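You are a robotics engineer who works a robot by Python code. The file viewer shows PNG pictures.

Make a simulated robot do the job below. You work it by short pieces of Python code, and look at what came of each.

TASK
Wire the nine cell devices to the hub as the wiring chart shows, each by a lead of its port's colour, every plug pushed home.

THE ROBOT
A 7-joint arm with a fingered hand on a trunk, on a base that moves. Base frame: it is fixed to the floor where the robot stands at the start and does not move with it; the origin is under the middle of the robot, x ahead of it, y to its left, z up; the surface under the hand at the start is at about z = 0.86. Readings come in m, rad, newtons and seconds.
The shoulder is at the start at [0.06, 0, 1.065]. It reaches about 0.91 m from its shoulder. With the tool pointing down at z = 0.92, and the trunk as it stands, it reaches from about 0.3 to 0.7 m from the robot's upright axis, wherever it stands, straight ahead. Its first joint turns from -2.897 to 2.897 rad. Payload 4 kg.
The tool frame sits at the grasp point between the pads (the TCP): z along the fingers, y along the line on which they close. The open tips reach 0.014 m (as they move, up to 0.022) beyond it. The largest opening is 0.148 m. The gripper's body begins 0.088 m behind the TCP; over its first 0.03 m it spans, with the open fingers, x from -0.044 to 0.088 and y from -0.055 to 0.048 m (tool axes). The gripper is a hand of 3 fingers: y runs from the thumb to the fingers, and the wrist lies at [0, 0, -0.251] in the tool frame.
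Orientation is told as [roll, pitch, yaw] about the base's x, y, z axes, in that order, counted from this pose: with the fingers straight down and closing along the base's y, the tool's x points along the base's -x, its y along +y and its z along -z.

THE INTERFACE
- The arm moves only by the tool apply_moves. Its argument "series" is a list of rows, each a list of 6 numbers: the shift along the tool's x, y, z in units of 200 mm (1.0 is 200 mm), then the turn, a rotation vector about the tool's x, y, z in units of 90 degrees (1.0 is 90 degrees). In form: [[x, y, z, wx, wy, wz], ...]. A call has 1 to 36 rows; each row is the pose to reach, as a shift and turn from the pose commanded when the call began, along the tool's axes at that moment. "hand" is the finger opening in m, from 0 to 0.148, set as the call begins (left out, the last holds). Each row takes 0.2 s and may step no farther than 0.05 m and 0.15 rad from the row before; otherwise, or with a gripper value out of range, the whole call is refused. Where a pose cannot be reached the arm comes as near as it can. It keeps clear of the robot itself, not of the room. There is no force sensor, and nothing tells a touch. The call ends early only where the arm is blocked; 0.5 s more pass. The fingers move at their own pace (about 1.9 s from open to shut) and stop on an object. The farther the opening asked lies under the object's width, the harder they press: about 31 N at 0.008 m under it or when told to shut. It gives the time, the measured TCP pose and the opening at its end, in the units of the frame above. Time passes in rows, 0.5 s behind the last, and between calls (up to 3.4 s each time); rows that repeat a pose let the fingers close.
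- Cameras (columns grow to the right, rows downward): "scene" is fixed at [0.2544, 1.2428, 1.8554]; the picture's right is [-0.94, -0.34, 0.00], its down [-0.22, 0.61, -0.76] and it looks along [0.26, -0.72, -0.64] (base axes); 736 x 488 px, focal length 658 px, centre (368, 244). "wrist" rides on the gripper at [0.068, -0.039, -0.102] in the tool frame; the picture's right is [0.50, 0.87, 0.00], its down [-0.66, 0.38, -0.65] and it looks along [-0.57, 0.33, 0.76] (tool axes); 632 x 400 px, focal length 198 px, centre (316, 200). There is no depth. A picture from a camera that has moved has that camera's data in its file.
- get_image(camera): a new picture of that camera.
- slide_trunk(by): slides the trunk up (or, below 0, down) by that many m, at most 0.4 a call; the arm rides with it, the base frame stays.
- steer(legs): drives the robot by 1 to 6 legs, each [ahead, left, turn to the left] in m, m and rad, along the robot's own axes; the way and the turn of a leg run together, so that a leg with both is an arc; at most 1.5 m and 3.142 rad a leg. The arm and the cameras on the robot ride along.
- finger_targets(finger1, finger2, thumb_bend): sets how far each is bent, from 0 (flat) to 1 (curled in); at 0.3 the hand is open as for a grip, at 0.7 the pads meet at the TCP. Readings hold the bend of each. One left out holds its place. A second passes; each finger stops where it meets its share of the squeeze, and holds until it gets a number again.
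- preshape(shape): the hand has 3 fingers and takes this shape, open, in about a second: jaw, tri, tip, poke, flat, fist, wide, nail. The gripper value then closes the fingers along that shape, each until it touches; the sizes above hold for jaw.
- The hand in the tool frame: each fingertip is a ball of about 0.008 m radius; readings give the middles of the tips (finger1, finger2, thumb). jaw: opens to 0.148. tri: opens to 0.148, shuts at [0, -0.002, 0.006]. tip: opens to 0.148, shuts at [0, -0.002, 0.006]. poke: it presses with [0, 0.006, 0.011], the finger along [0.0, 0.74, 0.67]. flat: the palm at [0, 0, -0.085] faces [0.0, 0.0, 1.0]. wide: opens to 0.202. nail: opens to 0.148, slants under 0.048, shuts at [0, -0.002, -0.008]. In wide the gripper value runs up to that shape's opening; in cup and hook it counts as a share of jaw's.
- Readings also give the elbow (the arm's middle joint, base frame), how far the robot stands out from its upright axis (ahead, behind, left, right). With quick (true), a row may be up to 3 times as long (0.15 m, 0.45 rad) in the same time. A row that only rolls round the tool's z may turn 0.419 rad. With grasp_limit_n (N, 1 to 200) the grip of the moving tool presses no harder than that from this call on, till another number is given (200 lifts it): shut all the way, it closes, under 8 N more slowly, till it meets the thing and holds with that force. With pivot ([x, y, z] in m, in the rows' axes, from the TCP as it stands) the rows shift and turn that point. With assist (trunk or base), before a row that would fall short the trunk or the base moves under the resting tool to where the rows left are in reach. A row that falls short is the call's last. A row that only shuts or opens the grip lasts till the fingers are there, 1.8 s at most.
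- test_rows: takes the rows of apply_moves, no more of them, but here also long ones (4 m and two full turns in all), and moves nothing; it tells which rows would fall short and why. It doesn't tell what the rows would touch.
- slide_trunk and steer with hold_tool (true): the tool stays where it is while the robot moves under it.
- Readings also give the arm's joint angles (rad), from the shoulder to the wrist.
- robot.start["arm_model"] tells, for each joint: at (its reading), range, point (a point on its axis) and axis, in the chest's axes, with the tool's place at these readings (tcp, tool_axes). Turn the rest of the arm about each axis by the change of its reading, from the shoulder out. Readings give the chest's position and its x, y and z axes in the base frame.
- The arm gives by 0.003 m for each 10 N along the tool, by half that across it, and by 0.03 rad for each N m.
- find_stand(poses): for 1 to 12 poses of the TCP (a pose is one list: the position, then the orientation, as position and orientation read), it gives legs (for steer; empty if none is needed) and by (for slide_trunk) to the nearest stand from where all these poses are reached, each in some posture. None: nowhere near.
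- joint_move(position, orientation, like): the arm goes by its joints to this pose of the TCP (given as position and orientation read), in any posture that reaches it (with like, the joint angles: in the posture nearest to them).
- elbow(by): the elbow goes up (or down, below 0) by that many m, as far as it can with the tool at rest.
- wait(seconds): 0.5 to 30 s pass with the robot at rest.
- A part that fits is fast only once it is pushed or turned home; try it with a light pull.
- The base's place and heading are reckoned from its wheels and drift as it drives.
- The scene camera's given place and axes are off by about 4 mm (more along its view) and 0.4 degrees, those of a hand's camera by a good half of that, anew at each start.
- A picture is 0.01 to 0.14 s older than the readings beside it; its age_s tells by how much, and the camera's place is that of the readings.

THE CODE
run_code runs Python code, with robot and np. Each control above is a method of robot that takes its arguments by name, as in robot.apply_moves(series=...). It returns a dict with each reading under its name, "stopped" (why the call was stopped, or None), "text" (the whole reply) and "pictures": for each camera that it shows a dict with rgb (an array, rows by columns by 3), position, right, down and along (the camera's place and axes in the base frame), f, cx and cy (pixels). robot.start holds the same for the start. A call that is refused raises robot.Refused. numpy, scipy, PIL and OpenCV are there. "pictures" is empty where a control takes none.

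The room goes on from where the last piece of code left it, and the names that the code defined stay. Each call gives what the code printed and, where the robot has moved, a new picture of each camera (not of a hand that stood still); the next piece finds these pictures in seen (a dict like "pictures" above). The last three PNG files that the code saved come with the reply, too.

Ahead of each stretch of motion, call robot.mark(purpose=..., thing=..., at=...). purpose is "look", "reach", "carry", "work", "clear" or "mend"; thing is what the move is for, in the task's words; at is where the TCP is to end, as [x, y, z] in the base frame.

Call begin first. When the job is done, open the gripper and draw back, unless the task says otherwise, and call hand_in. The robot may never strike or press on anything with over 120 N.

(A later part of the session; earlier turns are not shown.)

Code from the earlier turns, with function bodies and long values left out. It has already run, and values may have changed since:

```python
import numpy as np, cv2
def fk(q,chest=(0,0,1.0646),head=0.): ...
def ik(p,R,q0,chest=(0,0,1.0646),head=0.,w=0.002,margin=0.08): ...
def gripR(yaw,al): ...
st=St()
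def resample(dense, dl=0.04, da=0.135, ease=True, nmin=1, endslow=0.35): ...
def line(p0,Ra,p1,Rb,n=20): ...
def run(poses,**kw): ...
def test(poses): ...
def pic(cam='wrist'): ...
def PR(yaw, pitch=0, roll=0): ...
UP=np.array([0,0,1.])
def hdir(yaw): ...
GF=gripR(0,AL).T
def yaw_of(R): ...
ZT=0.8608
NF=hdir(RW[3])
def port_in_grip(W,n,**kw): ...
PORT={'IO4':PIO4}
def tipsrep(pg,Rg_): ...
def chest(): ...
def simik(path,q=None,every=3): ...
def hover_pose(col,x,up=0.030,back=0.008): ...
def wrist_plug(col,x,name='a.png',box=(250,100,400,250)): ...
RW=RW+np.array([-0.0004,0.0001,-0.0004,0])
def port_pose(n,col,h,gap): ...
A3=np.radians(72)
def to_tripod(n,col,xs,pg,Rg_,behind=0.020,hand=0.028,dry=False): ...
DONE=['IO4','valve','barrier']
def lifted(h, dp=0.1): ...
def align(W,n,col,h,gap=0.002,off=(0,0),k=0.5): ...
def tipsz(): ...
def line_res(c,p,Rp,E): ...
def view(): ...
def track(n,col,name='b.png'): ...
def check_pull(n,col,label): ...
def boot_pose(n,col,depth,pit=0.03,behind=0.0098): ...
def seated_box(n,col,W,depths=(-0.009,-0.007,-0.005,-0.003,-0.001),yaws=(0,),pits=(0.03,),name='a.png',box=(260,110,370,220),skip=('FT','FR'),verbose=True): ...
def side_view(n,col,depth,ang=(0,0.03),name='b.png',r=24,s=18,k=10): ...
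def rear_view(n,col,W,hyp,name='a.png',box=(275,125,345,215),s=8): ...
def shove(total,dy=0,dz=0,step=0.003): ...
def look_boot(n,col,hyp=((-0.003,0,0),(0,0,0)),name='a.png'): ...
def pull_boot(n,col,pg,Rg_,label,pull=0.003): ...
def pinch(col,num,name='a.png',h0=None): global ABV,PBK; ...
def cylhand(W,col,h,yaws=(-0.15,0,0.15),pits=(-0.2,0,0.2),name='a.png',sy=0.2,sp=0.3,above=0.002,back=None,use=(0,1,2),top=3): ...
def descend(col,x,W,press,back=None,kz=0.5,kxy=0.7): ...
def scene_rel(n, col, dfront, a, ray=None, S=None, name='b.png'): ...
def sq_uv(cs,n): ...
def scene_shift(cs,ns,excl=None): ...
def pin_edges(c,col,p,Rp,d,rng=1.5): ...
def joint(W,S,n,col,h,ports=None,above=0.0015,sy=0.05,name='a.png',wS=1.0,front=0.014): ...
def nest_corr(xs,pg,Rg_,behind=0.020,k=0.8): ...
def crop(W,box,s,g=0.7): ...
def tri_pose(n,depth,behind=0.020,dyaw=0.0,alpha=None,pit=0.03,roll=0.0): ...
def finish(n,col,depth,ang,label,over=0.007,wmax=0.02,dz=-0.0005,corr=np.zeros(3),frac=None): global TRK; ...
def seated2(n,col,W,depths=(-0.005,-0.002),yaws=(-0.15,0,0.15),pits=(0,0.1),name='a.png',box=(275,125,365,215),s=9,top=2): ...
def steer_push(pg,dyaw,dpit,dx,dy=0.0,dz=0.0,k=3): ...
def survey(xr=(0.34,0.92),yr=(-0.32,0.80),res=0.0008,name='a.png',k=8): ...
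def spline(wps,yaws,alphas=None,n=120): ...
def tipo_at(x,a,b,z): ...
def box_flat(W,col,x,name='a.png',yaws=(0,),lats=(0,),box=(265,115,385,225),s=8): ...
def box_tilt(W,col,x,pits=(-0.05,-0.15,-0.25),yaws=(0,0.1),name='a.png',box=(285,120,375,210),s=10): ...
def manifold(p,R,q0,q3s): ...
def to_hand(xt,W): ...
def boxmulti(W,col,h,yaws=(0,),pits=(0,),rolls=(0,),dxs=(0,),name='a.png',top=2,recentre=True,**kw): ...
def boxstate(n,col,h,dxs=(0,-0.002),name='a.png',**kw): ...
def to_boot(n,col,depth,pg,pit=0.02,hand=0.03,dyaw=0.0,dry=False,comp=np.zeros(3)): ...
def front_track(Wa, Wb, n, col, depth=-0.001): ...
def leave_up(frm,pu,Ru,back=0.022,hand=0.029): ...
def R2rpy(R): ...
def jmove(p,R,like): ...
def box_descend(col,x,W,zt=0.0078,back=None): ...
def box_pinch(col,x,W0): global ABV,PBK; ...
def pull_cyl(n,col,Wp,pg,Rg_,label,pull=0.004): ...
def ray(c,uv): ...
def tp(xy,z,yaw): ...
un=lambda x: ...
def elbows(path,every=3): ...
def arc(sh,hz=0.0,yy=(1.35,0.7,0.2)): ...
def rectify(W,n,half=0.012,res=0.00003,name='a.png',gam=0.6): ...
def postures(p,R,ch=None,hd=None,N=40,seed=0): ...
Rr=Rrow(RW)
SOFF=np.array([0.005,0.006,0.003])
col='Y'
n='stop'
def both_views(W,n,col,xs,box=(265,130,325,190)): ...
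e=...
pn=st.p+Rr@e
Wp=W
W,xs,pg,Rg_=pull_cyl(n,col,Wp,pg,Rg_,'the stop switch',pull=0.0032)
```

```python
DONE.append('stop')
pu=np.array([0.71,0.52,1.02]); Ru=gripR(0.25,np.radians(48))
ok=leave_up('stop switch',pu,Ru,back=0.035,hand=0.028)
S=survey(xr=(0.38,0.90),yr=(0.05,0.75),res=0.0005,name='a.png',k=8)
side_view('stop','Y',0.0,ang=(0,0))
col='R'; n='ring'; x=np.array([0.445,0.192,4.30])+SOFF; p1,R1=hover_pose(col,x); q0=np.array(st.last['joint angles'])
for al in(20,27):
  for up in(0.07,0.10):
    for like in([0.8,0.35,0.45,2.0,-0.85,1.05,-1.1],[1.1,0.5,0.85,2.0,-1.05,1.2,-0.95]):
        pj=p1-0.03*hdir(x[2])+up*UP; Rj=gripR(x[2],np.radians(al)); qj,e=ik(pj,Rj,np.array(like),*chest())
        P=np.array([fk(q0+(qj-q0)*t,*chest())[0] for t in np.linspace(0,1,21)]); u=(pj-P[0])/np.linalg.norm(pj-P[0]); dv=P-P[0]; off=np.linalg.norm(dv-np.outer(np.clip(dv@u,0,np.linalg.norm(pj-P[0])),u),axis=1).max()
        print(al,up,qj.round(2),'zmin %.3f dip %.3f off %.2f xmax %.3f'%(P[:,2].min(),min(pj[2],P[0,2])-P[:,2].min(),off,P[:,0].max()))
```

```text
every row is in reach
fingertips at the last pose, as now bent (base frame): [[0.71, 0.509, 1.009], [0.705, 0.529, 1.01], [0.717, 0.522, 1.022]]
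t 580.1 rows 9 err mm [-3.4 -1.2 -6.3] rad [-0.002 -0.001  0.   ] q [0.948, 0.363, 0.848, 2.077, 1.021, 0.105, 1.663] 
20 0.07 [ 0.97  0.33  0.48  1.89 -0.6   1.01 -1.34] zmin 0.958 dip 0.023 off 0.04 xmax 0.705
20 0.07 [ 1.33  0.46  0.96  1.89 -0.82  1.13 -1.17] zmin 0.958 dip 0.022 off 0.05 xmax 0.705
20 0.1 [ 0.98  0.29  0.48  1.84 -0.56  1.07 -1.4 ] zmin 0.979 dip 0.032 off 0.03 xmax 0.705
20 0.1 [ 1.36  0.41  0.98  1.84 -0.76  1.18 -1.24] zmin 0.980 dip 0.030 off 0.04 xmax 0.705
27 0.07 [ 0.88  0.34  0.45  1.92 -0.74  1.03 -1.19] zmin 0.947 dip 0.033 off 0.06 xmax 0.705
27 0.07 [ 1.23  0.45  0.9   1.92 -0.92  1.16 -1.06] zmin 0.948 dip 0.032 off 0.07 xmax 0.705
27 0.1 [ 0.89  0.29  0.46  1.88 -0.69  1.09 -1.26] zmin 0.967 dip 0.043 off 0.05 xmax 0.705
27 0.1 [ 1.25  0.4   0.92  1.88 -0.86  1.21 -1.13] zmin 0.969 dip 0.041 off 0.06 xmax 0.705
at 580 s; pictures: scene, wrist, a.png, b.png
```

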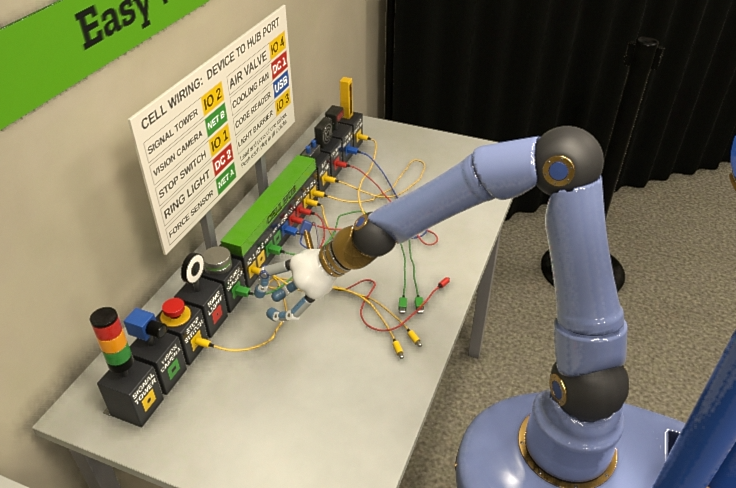

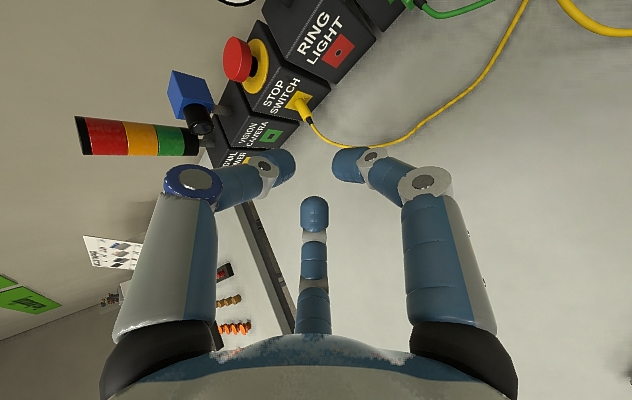

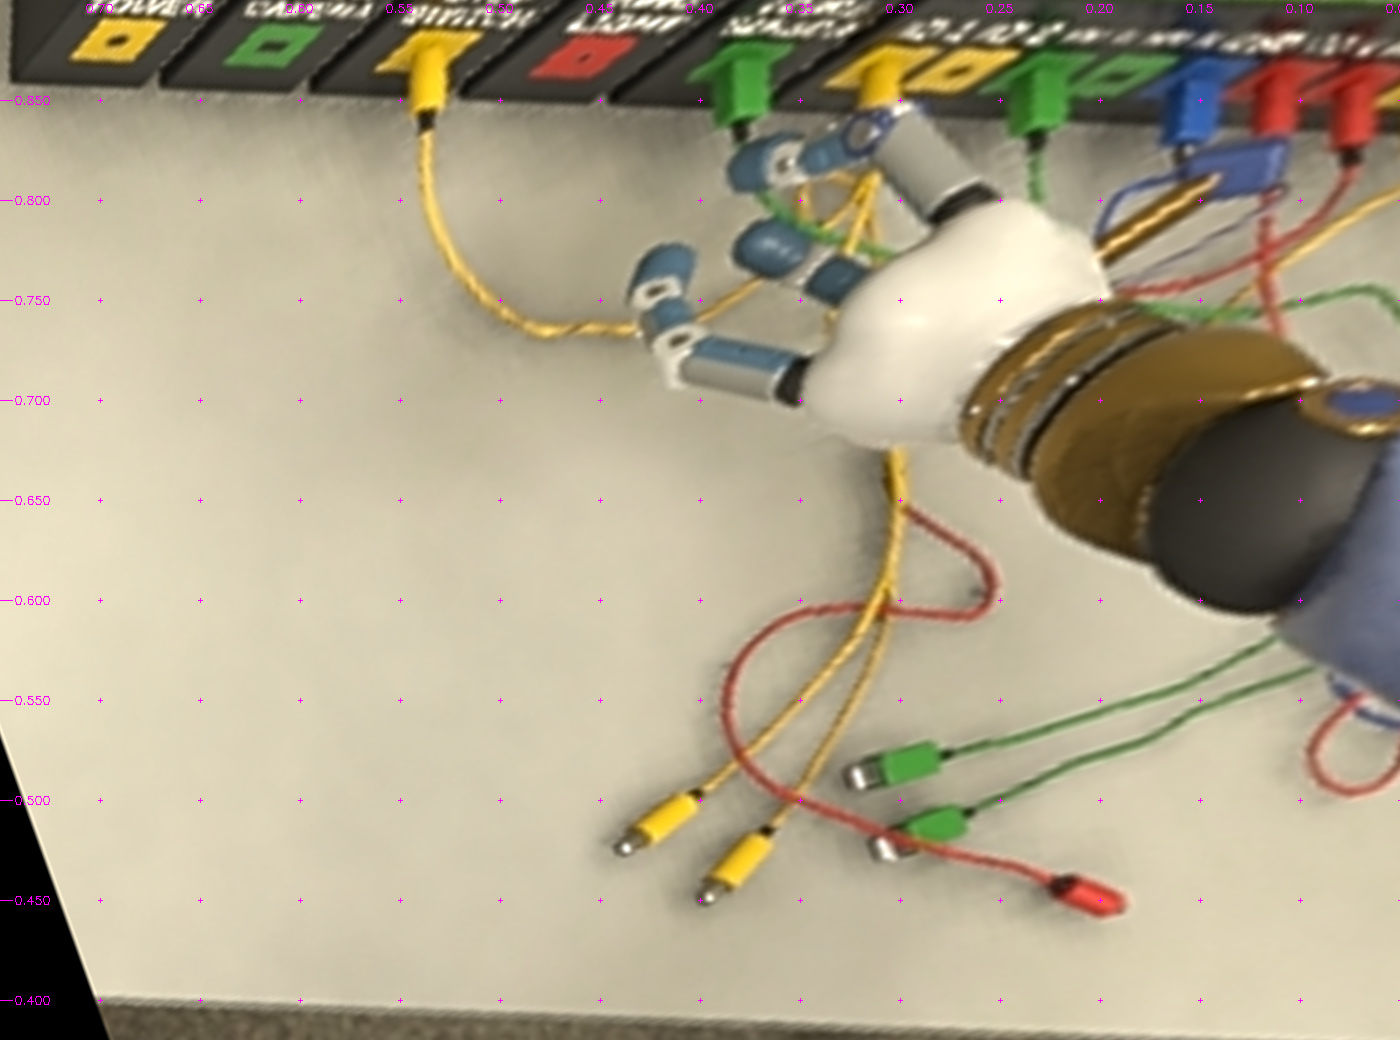

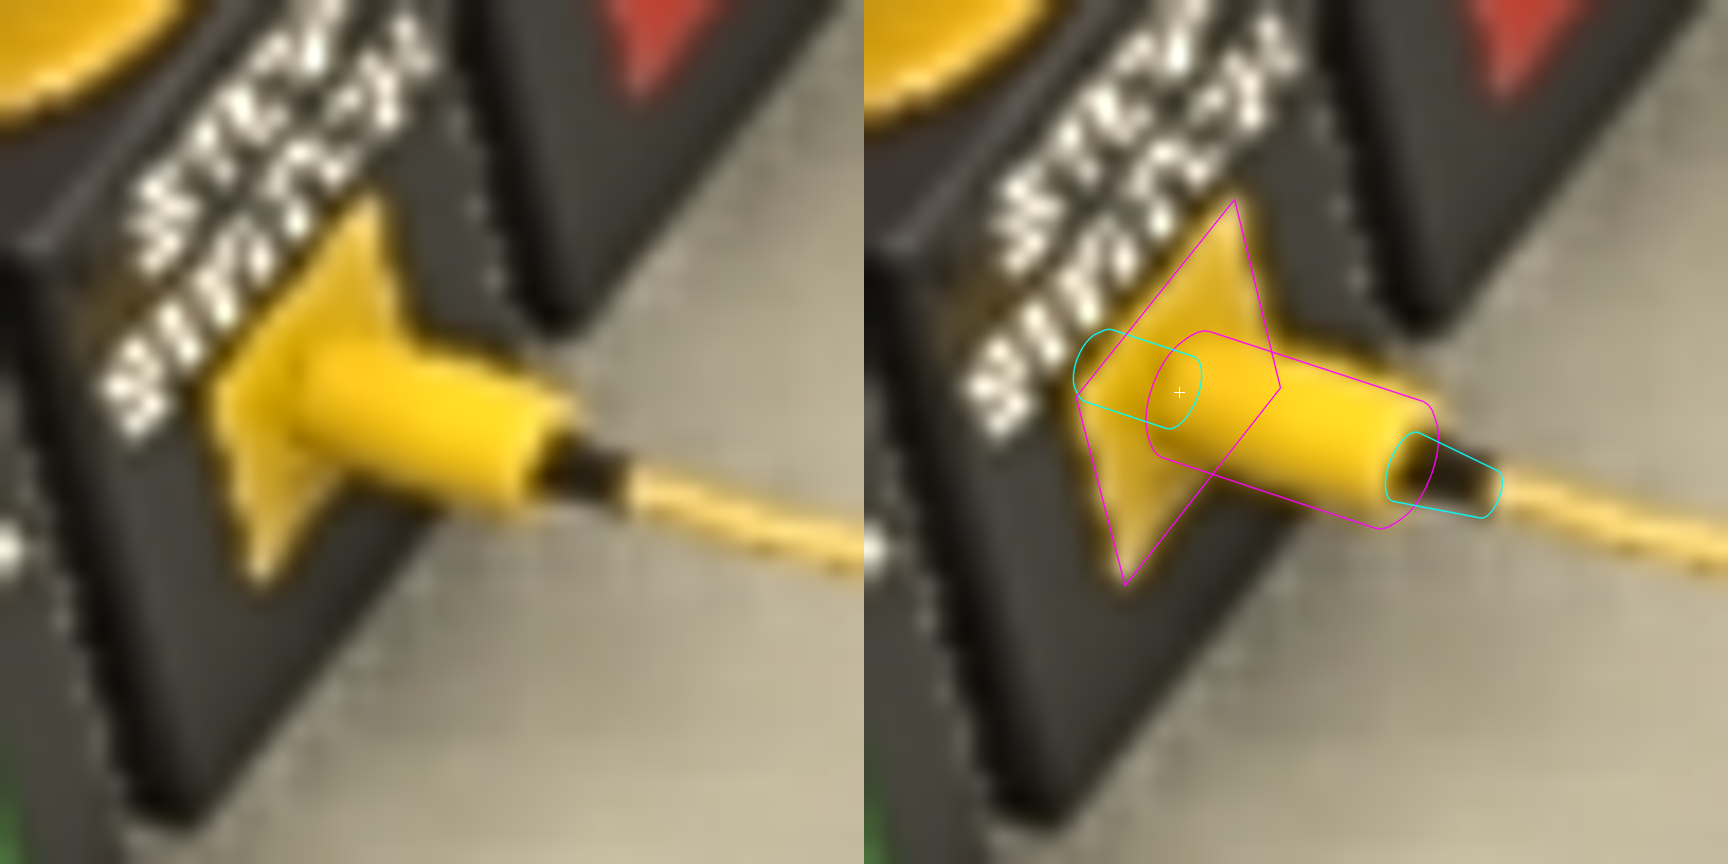

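```python
pj=p1-0.025*hdir(x[2])+0.06*UP; Rj=gripR(x[2],np.radians(27)); qj,e=ik(pj,Rj,np.array([0.8,0.35,0.45,2.0,-0.85,1.05,-1.1]),*chest())
robot.mark(purpose='reach',thing='free red plug of the DC 2 lead',at=p1.tolist())
jmove(pj,Rj,qj)
path=resample(line(st.p,st.R,p1,R1),dl=0.03); run(path)
st.last=robot.finger_targets(thumb_bend=1.0)
x2,W=wrist_plug(col,x)
```

```text
t 583.2 err [-0.9 -1.1 -0.3] [ 0.    -0.002  0.   ] [0.885, 0.354, 0.44, 1.932, -0.757, 1.004, -1.176] None
t 584.4 rows 4 err mm [0.1 0.8 1.3] rad [ 0.001  0.    -0.003] q [0.712, 0.518, 0.305, 2.009, -1.107, 0.991, -0.798] 
vs cmd: cam [-2.2  0.2  0.6] [ 0.0018  0.002  -0.0032] read [-0.1  0.6  1.5] [ 0.0014  0.0005 -0.0026] fk [-1.1  0.1  0.5] [ 0.0017  0.0005 -0.0008]
wrist plug [0.45   0.2021 4.3491] 0.077 edges [0.45   0.2024 4.3305] 44 0.29
at 586 s; pictures: scene, wrist, a.png
```

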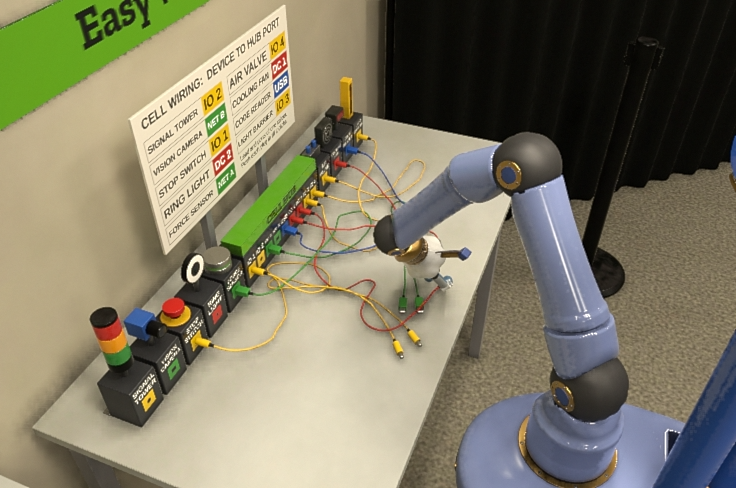

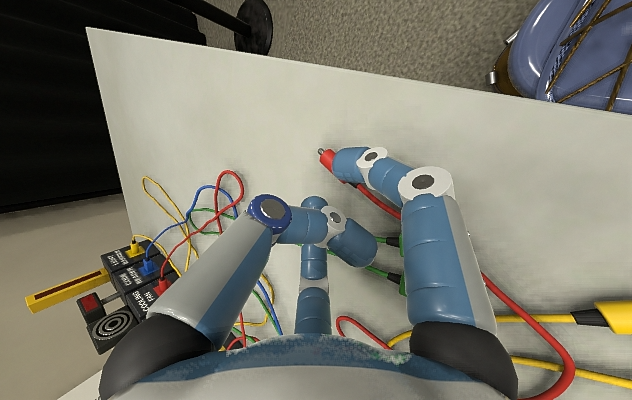

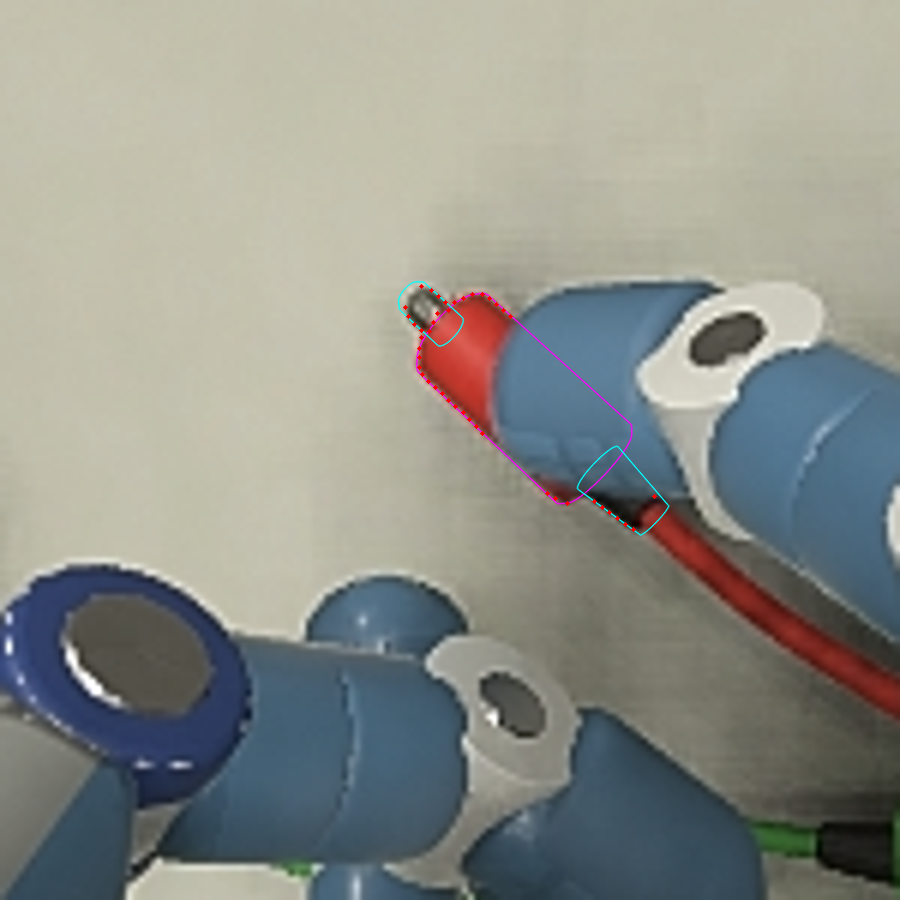

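```python
x=x2
hz=descend(col,x,W,0.0035)
if hz<0.0198:
    h=pinch(col,0.9); W=view(); h,E=cylhand(W,col,h,above=0.0,top=3)
```

```text
t 587.2 rows 5 err mm [1.8 0.6 2.8] rad [ 0.001 -0.001 -0.006] q [0.695, 0.581, 0.271, 2.039, -1.199, 0.927, -0.716] 
tips [[-4.2, -18.9, -9.5], [-3.7, 18.0, -9.0]] above table [7.7 8.3] [0.64, 0.64, 1.0]
cmd z 14.6 hand z 17.3 side 1.3
tips [[-2.2, -13.0, -7.6], [-0.4, 12.5, -7.8]] above table [7.9 7.7] [0.67, 0.68, 1.0]
vs cmd: cam [-0.8  0.5  0.6] [ 0.003   0.0048 -0.0052] read [1.1 1.2 0.9] [ 0.0053  0.0022 -0.0044] fk [-0.3  0.   1.2] [ 0.0025  0.0032 -0.0022]
in hand mm [19.77  0.59 -9.4 ] ypr [ 0.013 -0.123  0.   ] sd [0.31 0.41 0.67] [0.015 0.025 0.001] n 86 rms 0.42
pinch behind front 21.1 tips above axis -0.9
in hand 53.0 82 [ 20.    1.3 -10.5] [ 0.06  -0.188] sd [0.3 0.4 0.6] [0.016 0.023] pinch [-21.5  -0.3  -1.2]
in hand 52.6 82 [ 19.9   1.3 -10.4] [ 0.06  -0.187] sd [0.3 0.4 0.6] [0.016 0.023] pinch [-21.4  -0.3  -1.2]
in hand 52.2 82 [ 20.    1.3 -10.5] [ 0.06  -0.189] sd [0.3 0.4 0.6] [0.016 0.023] pinch [-21.5  -0.3  -1.2]
at 588 s; pictures: scene, wrist, a.png
```

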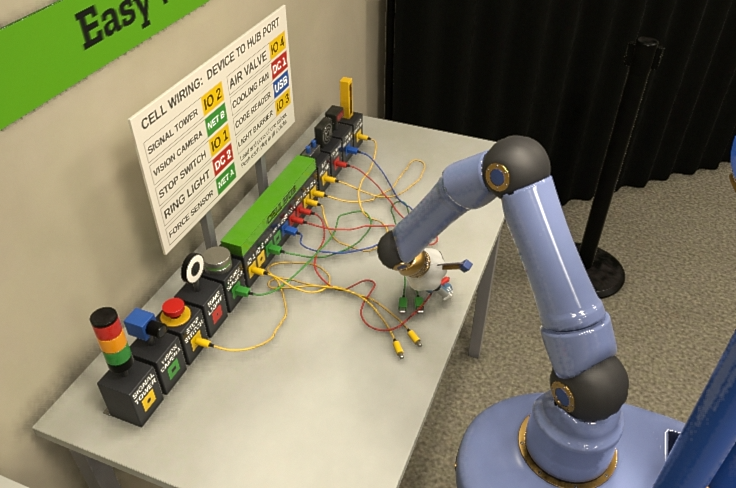

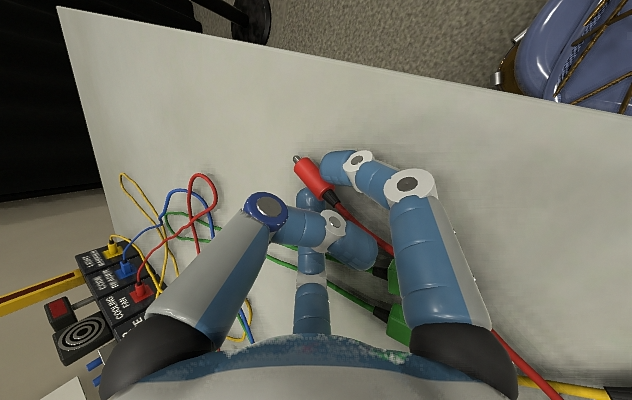

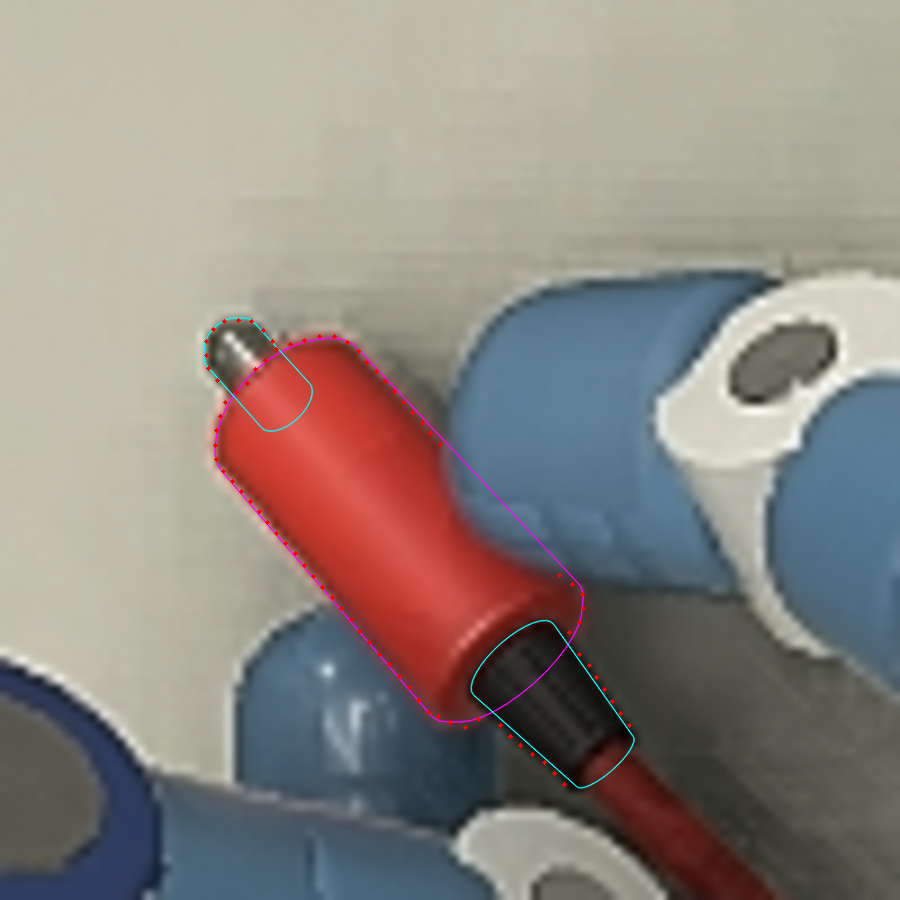

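```python
hl=lifted(h,0.10); p1,R1=port_pose(n,col,hl,0.014); y1=yaw_of(R1); y0=yaw_of(st.R)%(2*np.pi); print(p1.round(4),y1,y0,np.degrees(np.arccos(-R1[2,2])))
wps=[st.p+0.035*UP+[-0.003,0.004,0],np.array([0.43,0.305,ZT+0.12]),np.array([0.465,0.45,ZT+0.14]),np.array([0.60,0.545,ZT+0.125]),np.array([0.735,0.535,ZT+0.085]),p1]
path=resample(spline(wps,[y0-0.1,3.5,2.5,1.5,0.5,y1],[None,None,None,None,None,R1]),da=0.14,endslow=0.3)
print(len(path)); r=test(path); qe=simik(path,every=3); E_=elbows(path,every=4)
sp,sR=st.p.copy(),st.R.copy(); st.p,st.R=path[-1]
q3=simik(resample(line(st.p,st.R,PORT[n]-0.03*NF,gripR(RW[3],A3))),q=qe,every=2); st.p,st.R=sp,sR
```

```text
[0.8088 0.494  0.9078] -0.09393960082880842 4.339795531874638 43.05021779816543
34
every row is in reach
fingertips at the last pose, as now bent (base frame): [[0.807, 0.481, 0.9], [0.81, 0.506, 0.901], [0.762, 0.498, 0.917]]
0 [ 0.71  0.55  0.28  2.01 -1.13  0.97 -0.76] 0.0
3 [ 0.68  0.5   0.31  1.86 -0.81  1.29 -0.69] 0.0
6 [ 0.65  0.51  0.29  1.73 -0.56  1.53 -0.48] 0.0
9 [ 0.62  0.52  0.27  1.66 -0.3   1.67 -0.18] 0.0
12 [ 0.6   0.52  0.23  1.65 -0.03  1.69  0.14] 0.0
15 [0.58 0.51 0.21 1.66 0.24 1.6  0.47] 0.0
18 [0.54 0.5  0.19 1.7  0.47 1.41 0.77] 0.0
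21 [0.49 0.48 0.16 1.75 0.67 1.16 1.03] 0.0
24 [0.43 0.47 0.15 1.82 0.86 0.85 1.25] 0.0
27 [0.34 0.5  0.13 1.85 1.02 0.52 1.47] 0.0
30 [0.24 0.58 0.12 1.81 1.2  0.18 1.66] 0.0
33 [ 0.12  0.68  0.03  1.71  1.34 -0.01  1.8 ] 0.0
0 elbow [0.32 0.43 1.33] wrist [0.52 0.37 1.09] 0.0
4 elbow [0.31 0.44 1.34] wrist [0.57 0.37 1.16] 0.0
8 elbow [0.32 0.45 1.34] wrist [0.59 0.36 1.19] 0.0
12 elbow [0.32 0.45 1.34] wrist [0.59 0.35 1.19] 0.0
16 elbow [0.32 0.46 1.34] wrist [0.59 0.36 1.19] 0.0
20 elbow [0.32 0.47 1.34] wrist [0.59 0.38 1.18] 0.0
24 elbow [0.32 0.48 1.35] wrist [0.58 0.41 1.16] 0.0
28 elbow [0.34 0.5  1.34] wrist [0.6  0.46 1.13] 0.0
32 elbow [0.39 0.52 1.31] wrist [0.63 0.51 1.09] 0.0
33 elbow [0.39 0.53 1.3 ] wrist [0.64 0.51 1.09] 0.0
0 [ 0.4   0.72  0.4   1.76  0.96 -0.21  2.  ] 0.0001
2 [ 0.68  0.9   0.76  1.87  0.39 -0.56  2.27] 0.0
4 [ 0.76  1.05  0.83  1.91  0.08 -0.79  2.37] 0.0
5 [ 0.77  1.08  0.83  1.91  0.02 -0.83  2.38] 0.0
at 588 s; pictures: scene, wrist
```

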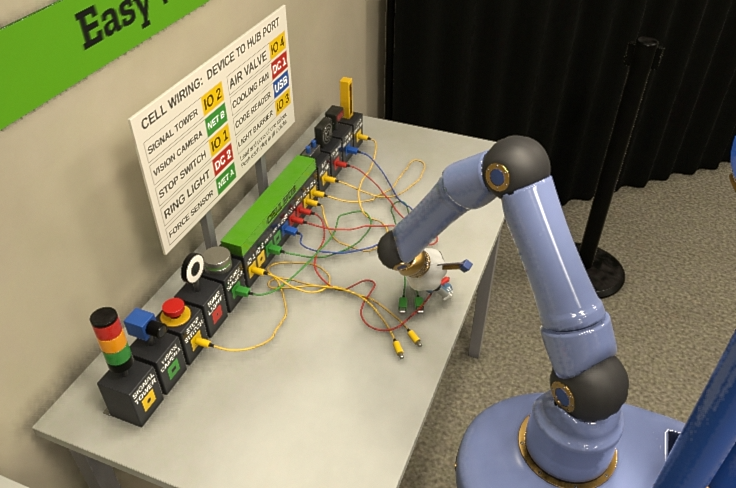

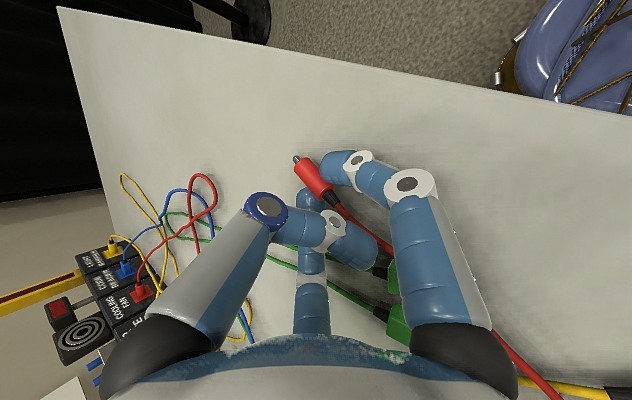

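```python
robot.mark(purpose='carry',thing='red plug of the DC 2 lead to the ring light',at=p1.tolist())
run(path); tipsz()
W=view(); h,E=cylhand(W,col,hl,above=0.0); S=pic('scene'); S['rgb']=np.mean([pic('scene')['rgb'] for _ in range(5)],0).round().astype(np.uint8)
h0,d0,a0=joint(W,S,n,col,h,wS=0,above=0.0,sy=0.1); h1,d1,a1=joint(W,S,n,col,h,wS=1,above=0.0,sy=0.1)
```

```text
t 595.8 rows 34 err mm [0.3 0.1 0.3] rad [-0.001 -0.002  0.002] q [0.115, 0.674, 0.024, 1.716, 1.382, -0.002, 1.747] 
tips [[-2.0, -12.1, -9.6], [-1.1, 10.7, -5.9]] above table [37.5 41.3] [0.66, 0.69, 1.0]
in hand 57.1 84 [19.9 -2.2 -8.5] [-0.104 -0.066] sd [0.3 0.4 0.7] [0.024 0.035] pinch [-21.5  -0.7  -0.7]
in hand 56.8 85 [19.9 -2.2 -8.6] [-0.101 -0.069] sd [0.3 0.4 0.7] [0.024 0.035] pinch [-21.5  -0.7  -0.7]
in hand 56.5 86 [19.9 -2.3 -8.4] [-0.109 -0.057] sd [0.3 0.4 0.7] [0.022 0.032] pinch [-21.5  -0.8  -0.6]
joint [19.8 -2.3 -8.3] [-0.096 -0.079 -0.    -0.155] sd [0.3 0.5 0.7] [0.022 0.033 0.001 0.101] pinch [-21.4  -0.4  -1.2] scene shift px [-0.31 -0.42  0.29] n 89 114
tip vs hole mm (in,left,up) [-13.74  -5.4    2.03] body front [-22.05  -4.11   1.93] yaw,pitch,roll [-0.154  0.011  0.015]
joint [19.5 -3.  -7.3] [-0.092 -0.083 -0.    -0.261] sd [0.2 0.2 0.3] [0.018 0.027 0.001 0.088] pinch [-21.1   0.3  -2.2] scene shift px [-0.31 -0.42  0.29] n 92 114
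tip vs hole mm (in,left,up) [-14.12  -5.96   2.99] body front [-22.45  -4.69   2.93] yaw,pitch,roll [-0.15   0.007  0.014]
at 596 s; pictures: scene, wrist, a.png, b.png
```

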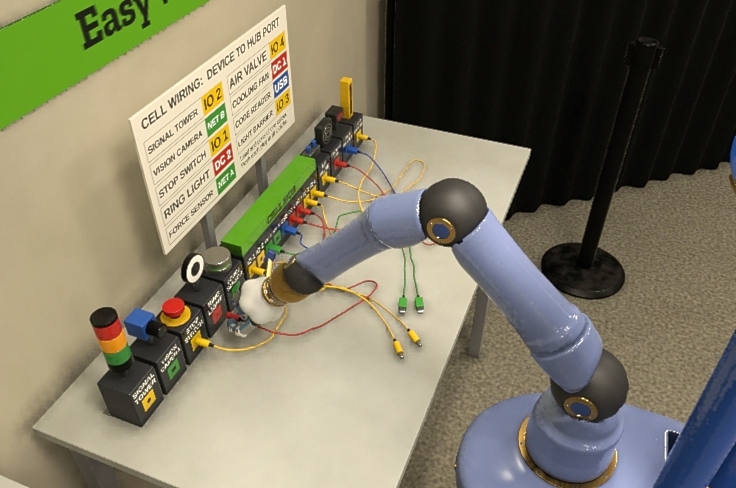

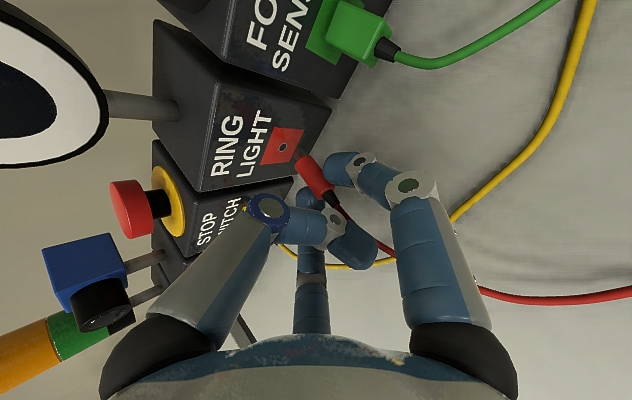

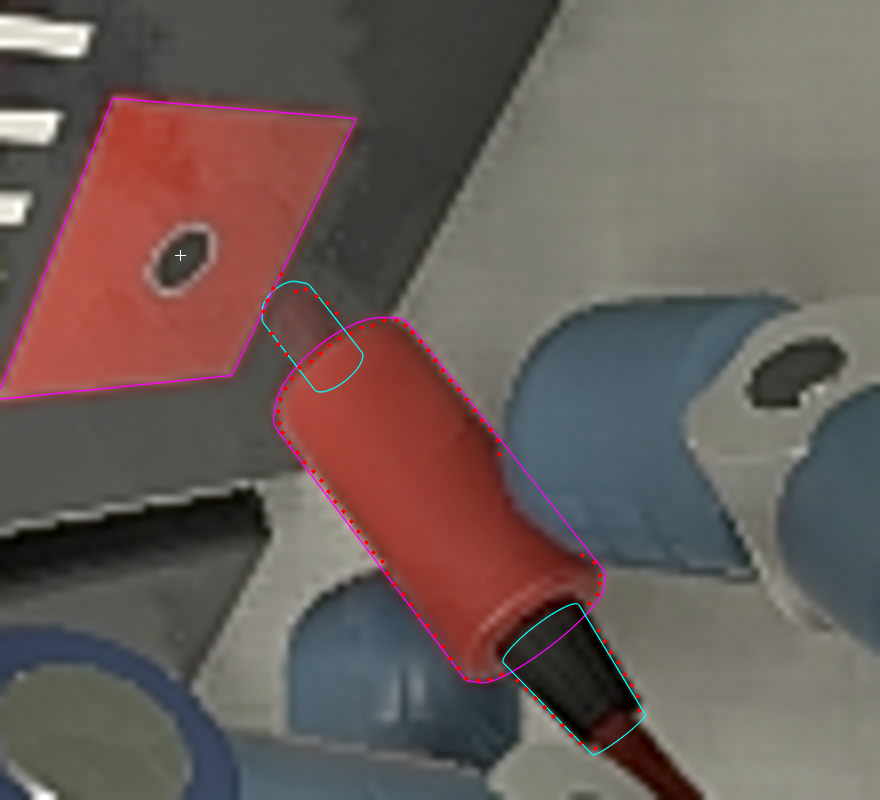

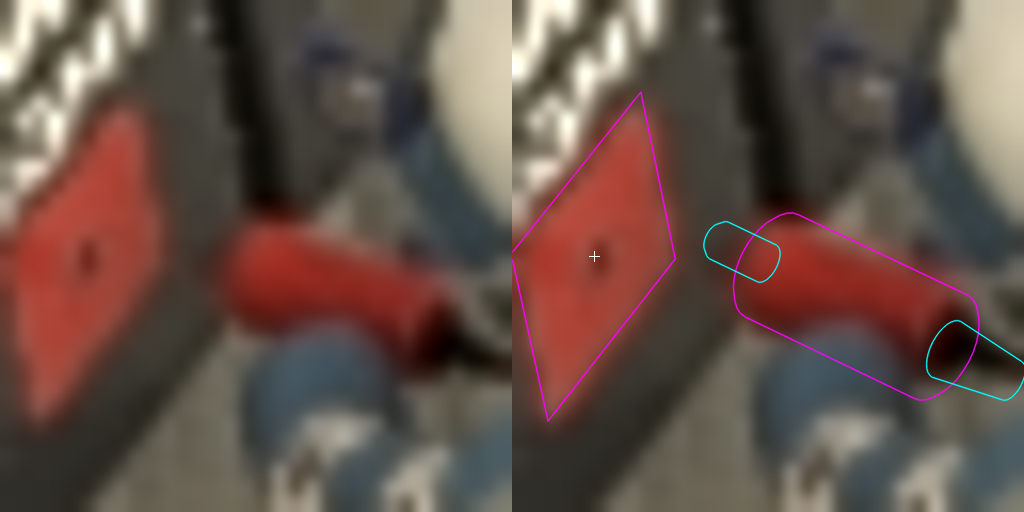

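```python
h=0.65*h0+0.35*h1
align(W,n,col,h,gap=0.0025); tipsz()
W=view(); S=pic('scene'); S['rgb']=np.mean([pic('scene')['rgb'] for _ in range(5)],0).round().astype(np.uint8)
h1,d1,a1=joint(W,S,n,col,h,wS=1,above=-0.001,sy=0.15); h0,d0,a0=joint(W,S,n,col,h,wS=0,above=-0.001,sy=0.15)
```

```text
t 596.7 rows 3 err mm [1.7 1.9 0.2] rad [ 0.002  0.002 -0.003] q [0.108, 0.712, -0.035, 1.642, 1.19, 0.154, 1.822] 
tips [[-2.0, -12.1, -9.6], [-1.1, 10.7, -5.9]] above table [35.7 39.3] [0.66, 0.69, 1.0]
joint [19.  -2.4 -7.9] [-0.008 -0.211  0.    -0.254] sd [0.2 0.2 0.3] [0.015 0.021 0.001 0.089] pinch [-20.2   1.6  -4.1] scene shift px [-0.36 -0.58  0.34] n 86 108
tip vs hole mm (in,left,up) [-3.13  2.62 -1.75] body front [-11.45   1.95  -0.6 ] yaw,pitch,roll [ 0.081 -0.137 -0.006]
joint [19.8 -2.  -8.8] [-0.074 -0.117  0.    -0.148] sd [0.3 0.5 0.9] [0.027 0.041 0.001 0.106] pinch [-21.4  -0.3  -1.4] scene shift px [-0.36 -0.58  0.34] n 90 108
tip vs hole mm (in,left,up) [-2.25  2.58 -1.8 ] body front [-10.66   2.44  -1.44] yaw,pitch,roll [ 0.016 -0.043 -0.001]
at 597 s; pictures: scene, wrist, a.png, b.png
```

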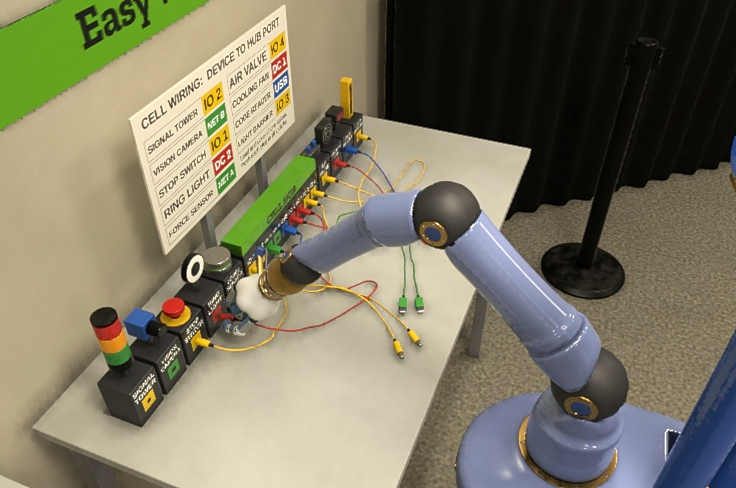

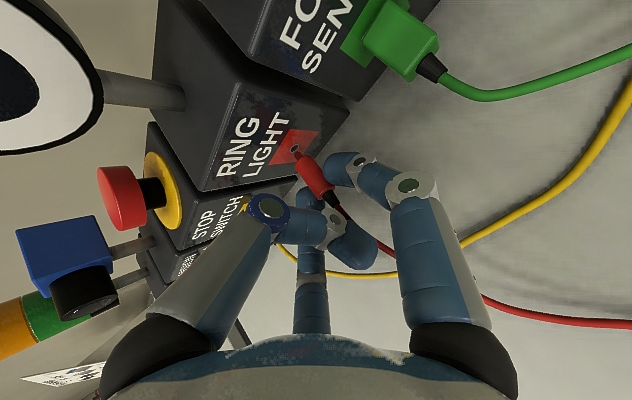

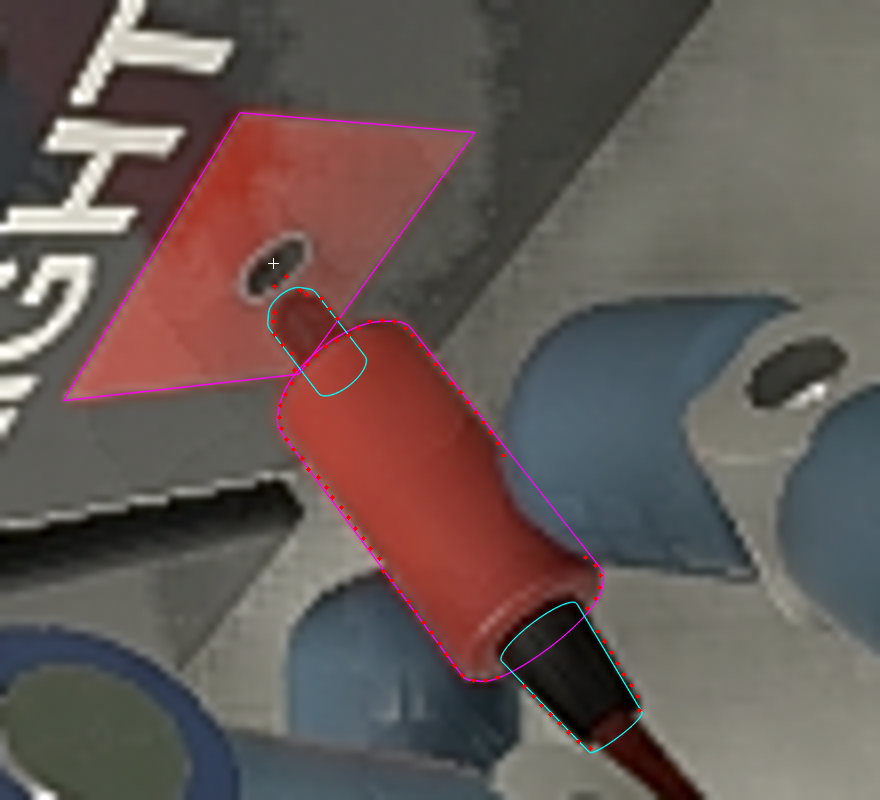

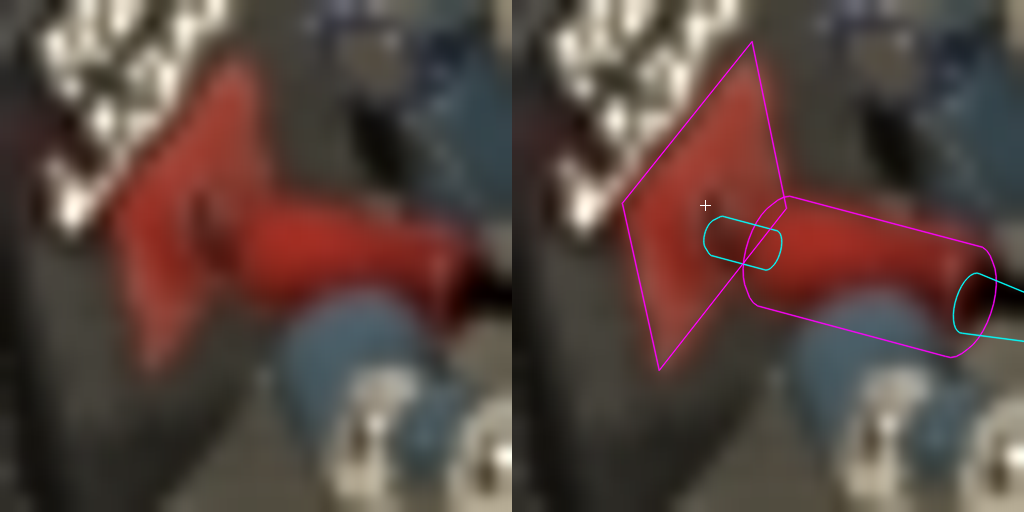

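```python
def fix(d,a,col,W,dx=0.0):
    # turn the plug about its pin's tip by -a and put the tip on the hole's axis
    pg,Rg_,_,_=port_in_grip(W,n,verbose=False); G=st.R@GF; tip=st.p+G@(pg+Rg_@d); Rq=G@Rg_
    dR=Rq@PR(a[0],a[1]).T@Rq.T
    return tip+dR@(st.p-tip)+Rq@np.array([dx,-d[1],-d[2]]),dR@st.R
d=0.7*d0+0.3*d1; a=0.7*a0+0.3*a1
pl,Rl=fix(d,a,col,W,dx=0.0008); run([(pl-0.0005*NF,Rl),(pl,Rl)]); tipsz()
W=view(); S=pic('scene'); S['rgb']=np.mean([pic('scene')['rgb'] for _ in range(5)],0).round().astype(np.uint8)
h=0.7*h0+0.3*h1
h1,d1,a1=joint(W,S,n,col,h,wS=1,above=-0.001,sy=0.15); h0,d0,a0=joint(W,S,n,col,h,wS=0,above=-0.001,sy=0.15)
```

```text
t 597.6 rows 2 err mm [0.5 0.3 0.3] rad [-0.001 -0.002  0.   ] q [0.571, 0.798, 0.611, 1.712, 1.134, -0.22, 1.602] 
tips [[-2.0, -12.1, -9.6], [-1.1, 10.7, -5.9]] above table [35.5 39. ] [0.66, 0.69, 1.0]
joint [19.2 -2.5 -8.5] [-0.042 -0.177  0.    -0.226] sd [0.2 0.2 0.3] [0.016 0.023 0.001 0.092] pinch [-20.6   0.9  -2.9] scene shift px [-0.32 -0.59  0.32] n 86 89
tip vs hole mm (in,left,up) [-2.84 -1.37 -0.22] body front [-11.26  -1.49  -0.  ] yaw,pitch,roll [ 0.014 -0.026 -0.007]
joint [19.7 -1.9 -9.5] [-0.067 -0.139  0.    -0.142] sd [0.3 0.4 0.7] [0.017 0.026 0.001 0.102] pinch [-21.3  -0.3  -1.2] scene shift px [-0.32 -0.59  0.32] n 88 89
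tip vs hole mm (in,left,up) [-2.23 -0.97 -0.84] body front [-10.65  -0.88  -0.94] yaw,pitch,roll [-0.011  0.011 -0.003]
at 598 s; pictures: scene, wrist, a.png, b.png
```

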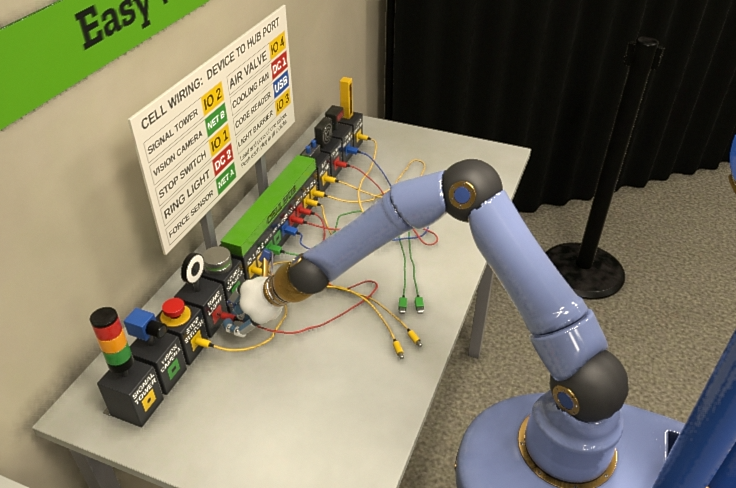

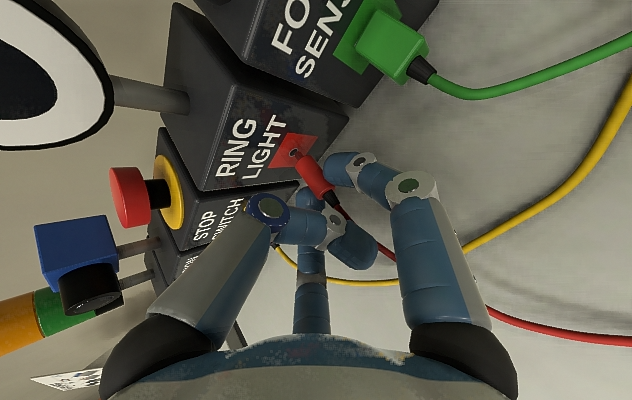

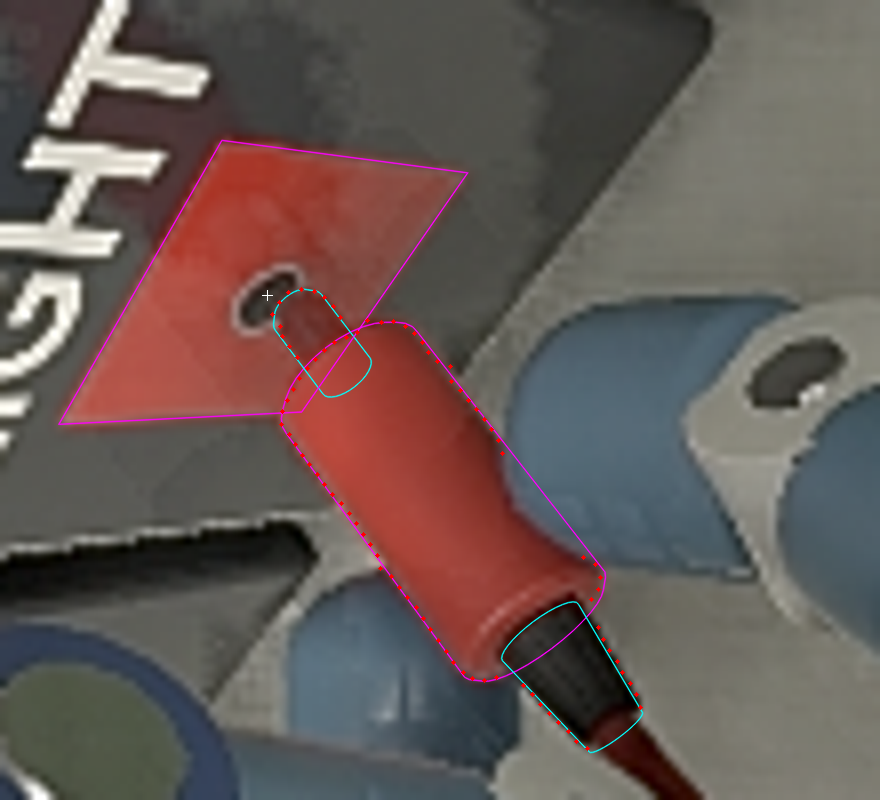

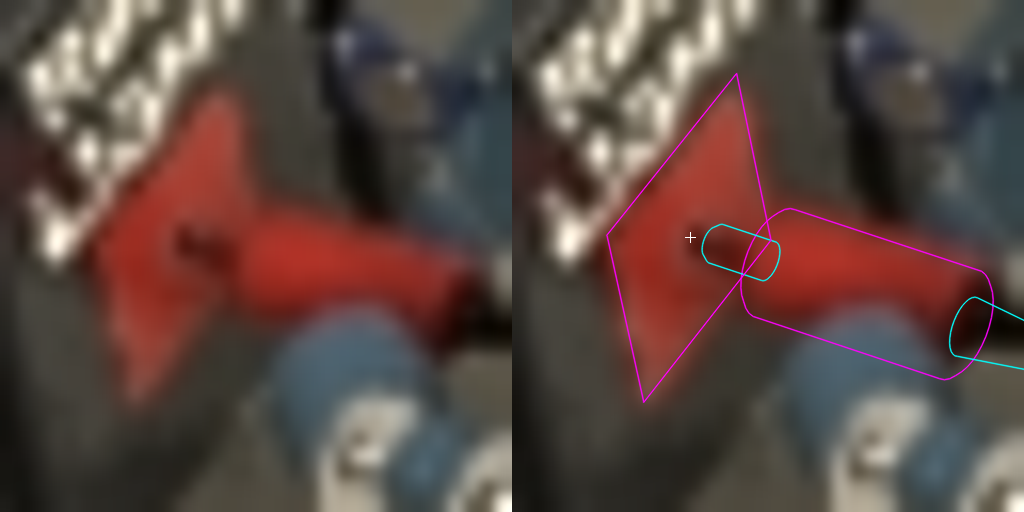

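```python
robot.mark(purpose='work',thing='push the red plug into the ring light port',at=(st.p+0.006*NF).tolist())
d=0.55*d0+0.45*d1; p0=st.p.copy()
run([(p0+Rr@np.array([v,-d[1],-d[2]]),st.R) for v in(0.0005,0.002,0.004,0.0055)]); tipsz()
W=view(); xs,pg,Rg_=seated2(n,col,W,depths=(-0.008,-0.005),yaws=(-0.1,0,0.1),pits=(-0.05,0.05),top=3); tipsrep(pg,Rg_)
print('hand',(-Rg_.T@pg*1e3).round(1),'cmd',(Rr.T@(st.p-PORT[n])*1e3).round(1)); both_views(W,n,col,xs)
```

```text
t 598.7 rows 4 err mm [-0.8  0.5 -0.4] rad [ 0.    -0.001  0.001] q [0.545, 0.799, 0.579, 1.689, 1.175, -0.199, 1.576] 
tips [[-2.0, -12.1, -9.6], [-1.1, 10.7, -5.9]] above table [35.4 38.9] [0.66, 0.69, 1.0]
ring front -6.9 yaw,pitch [-0.013  0.074] sd 0.4 [0.026 0.039] n 76 score 60.3
ring front -6.9 yaw,pitch [-0.013  0.074] sd 0.4 [0.026 0.039] n 76 score 60.2
ring front -6.8 yaw,pitch [-0.016  0.076] sd 0.3 [0.026 0.039] n 75 score 59.9
tips vs port [[-27.0, -11.6, -3.8], [-27.9, 11.2, -0.3], [-74.4, -2.2, 12.4]] [0.66, 0.69, 1.0] 0.0362
hand [-27.1   0.6   5.8] cmd [-26.2   0.8   4.9]
at 599 s; pictures: scene, wrist, a.png, b.png
```

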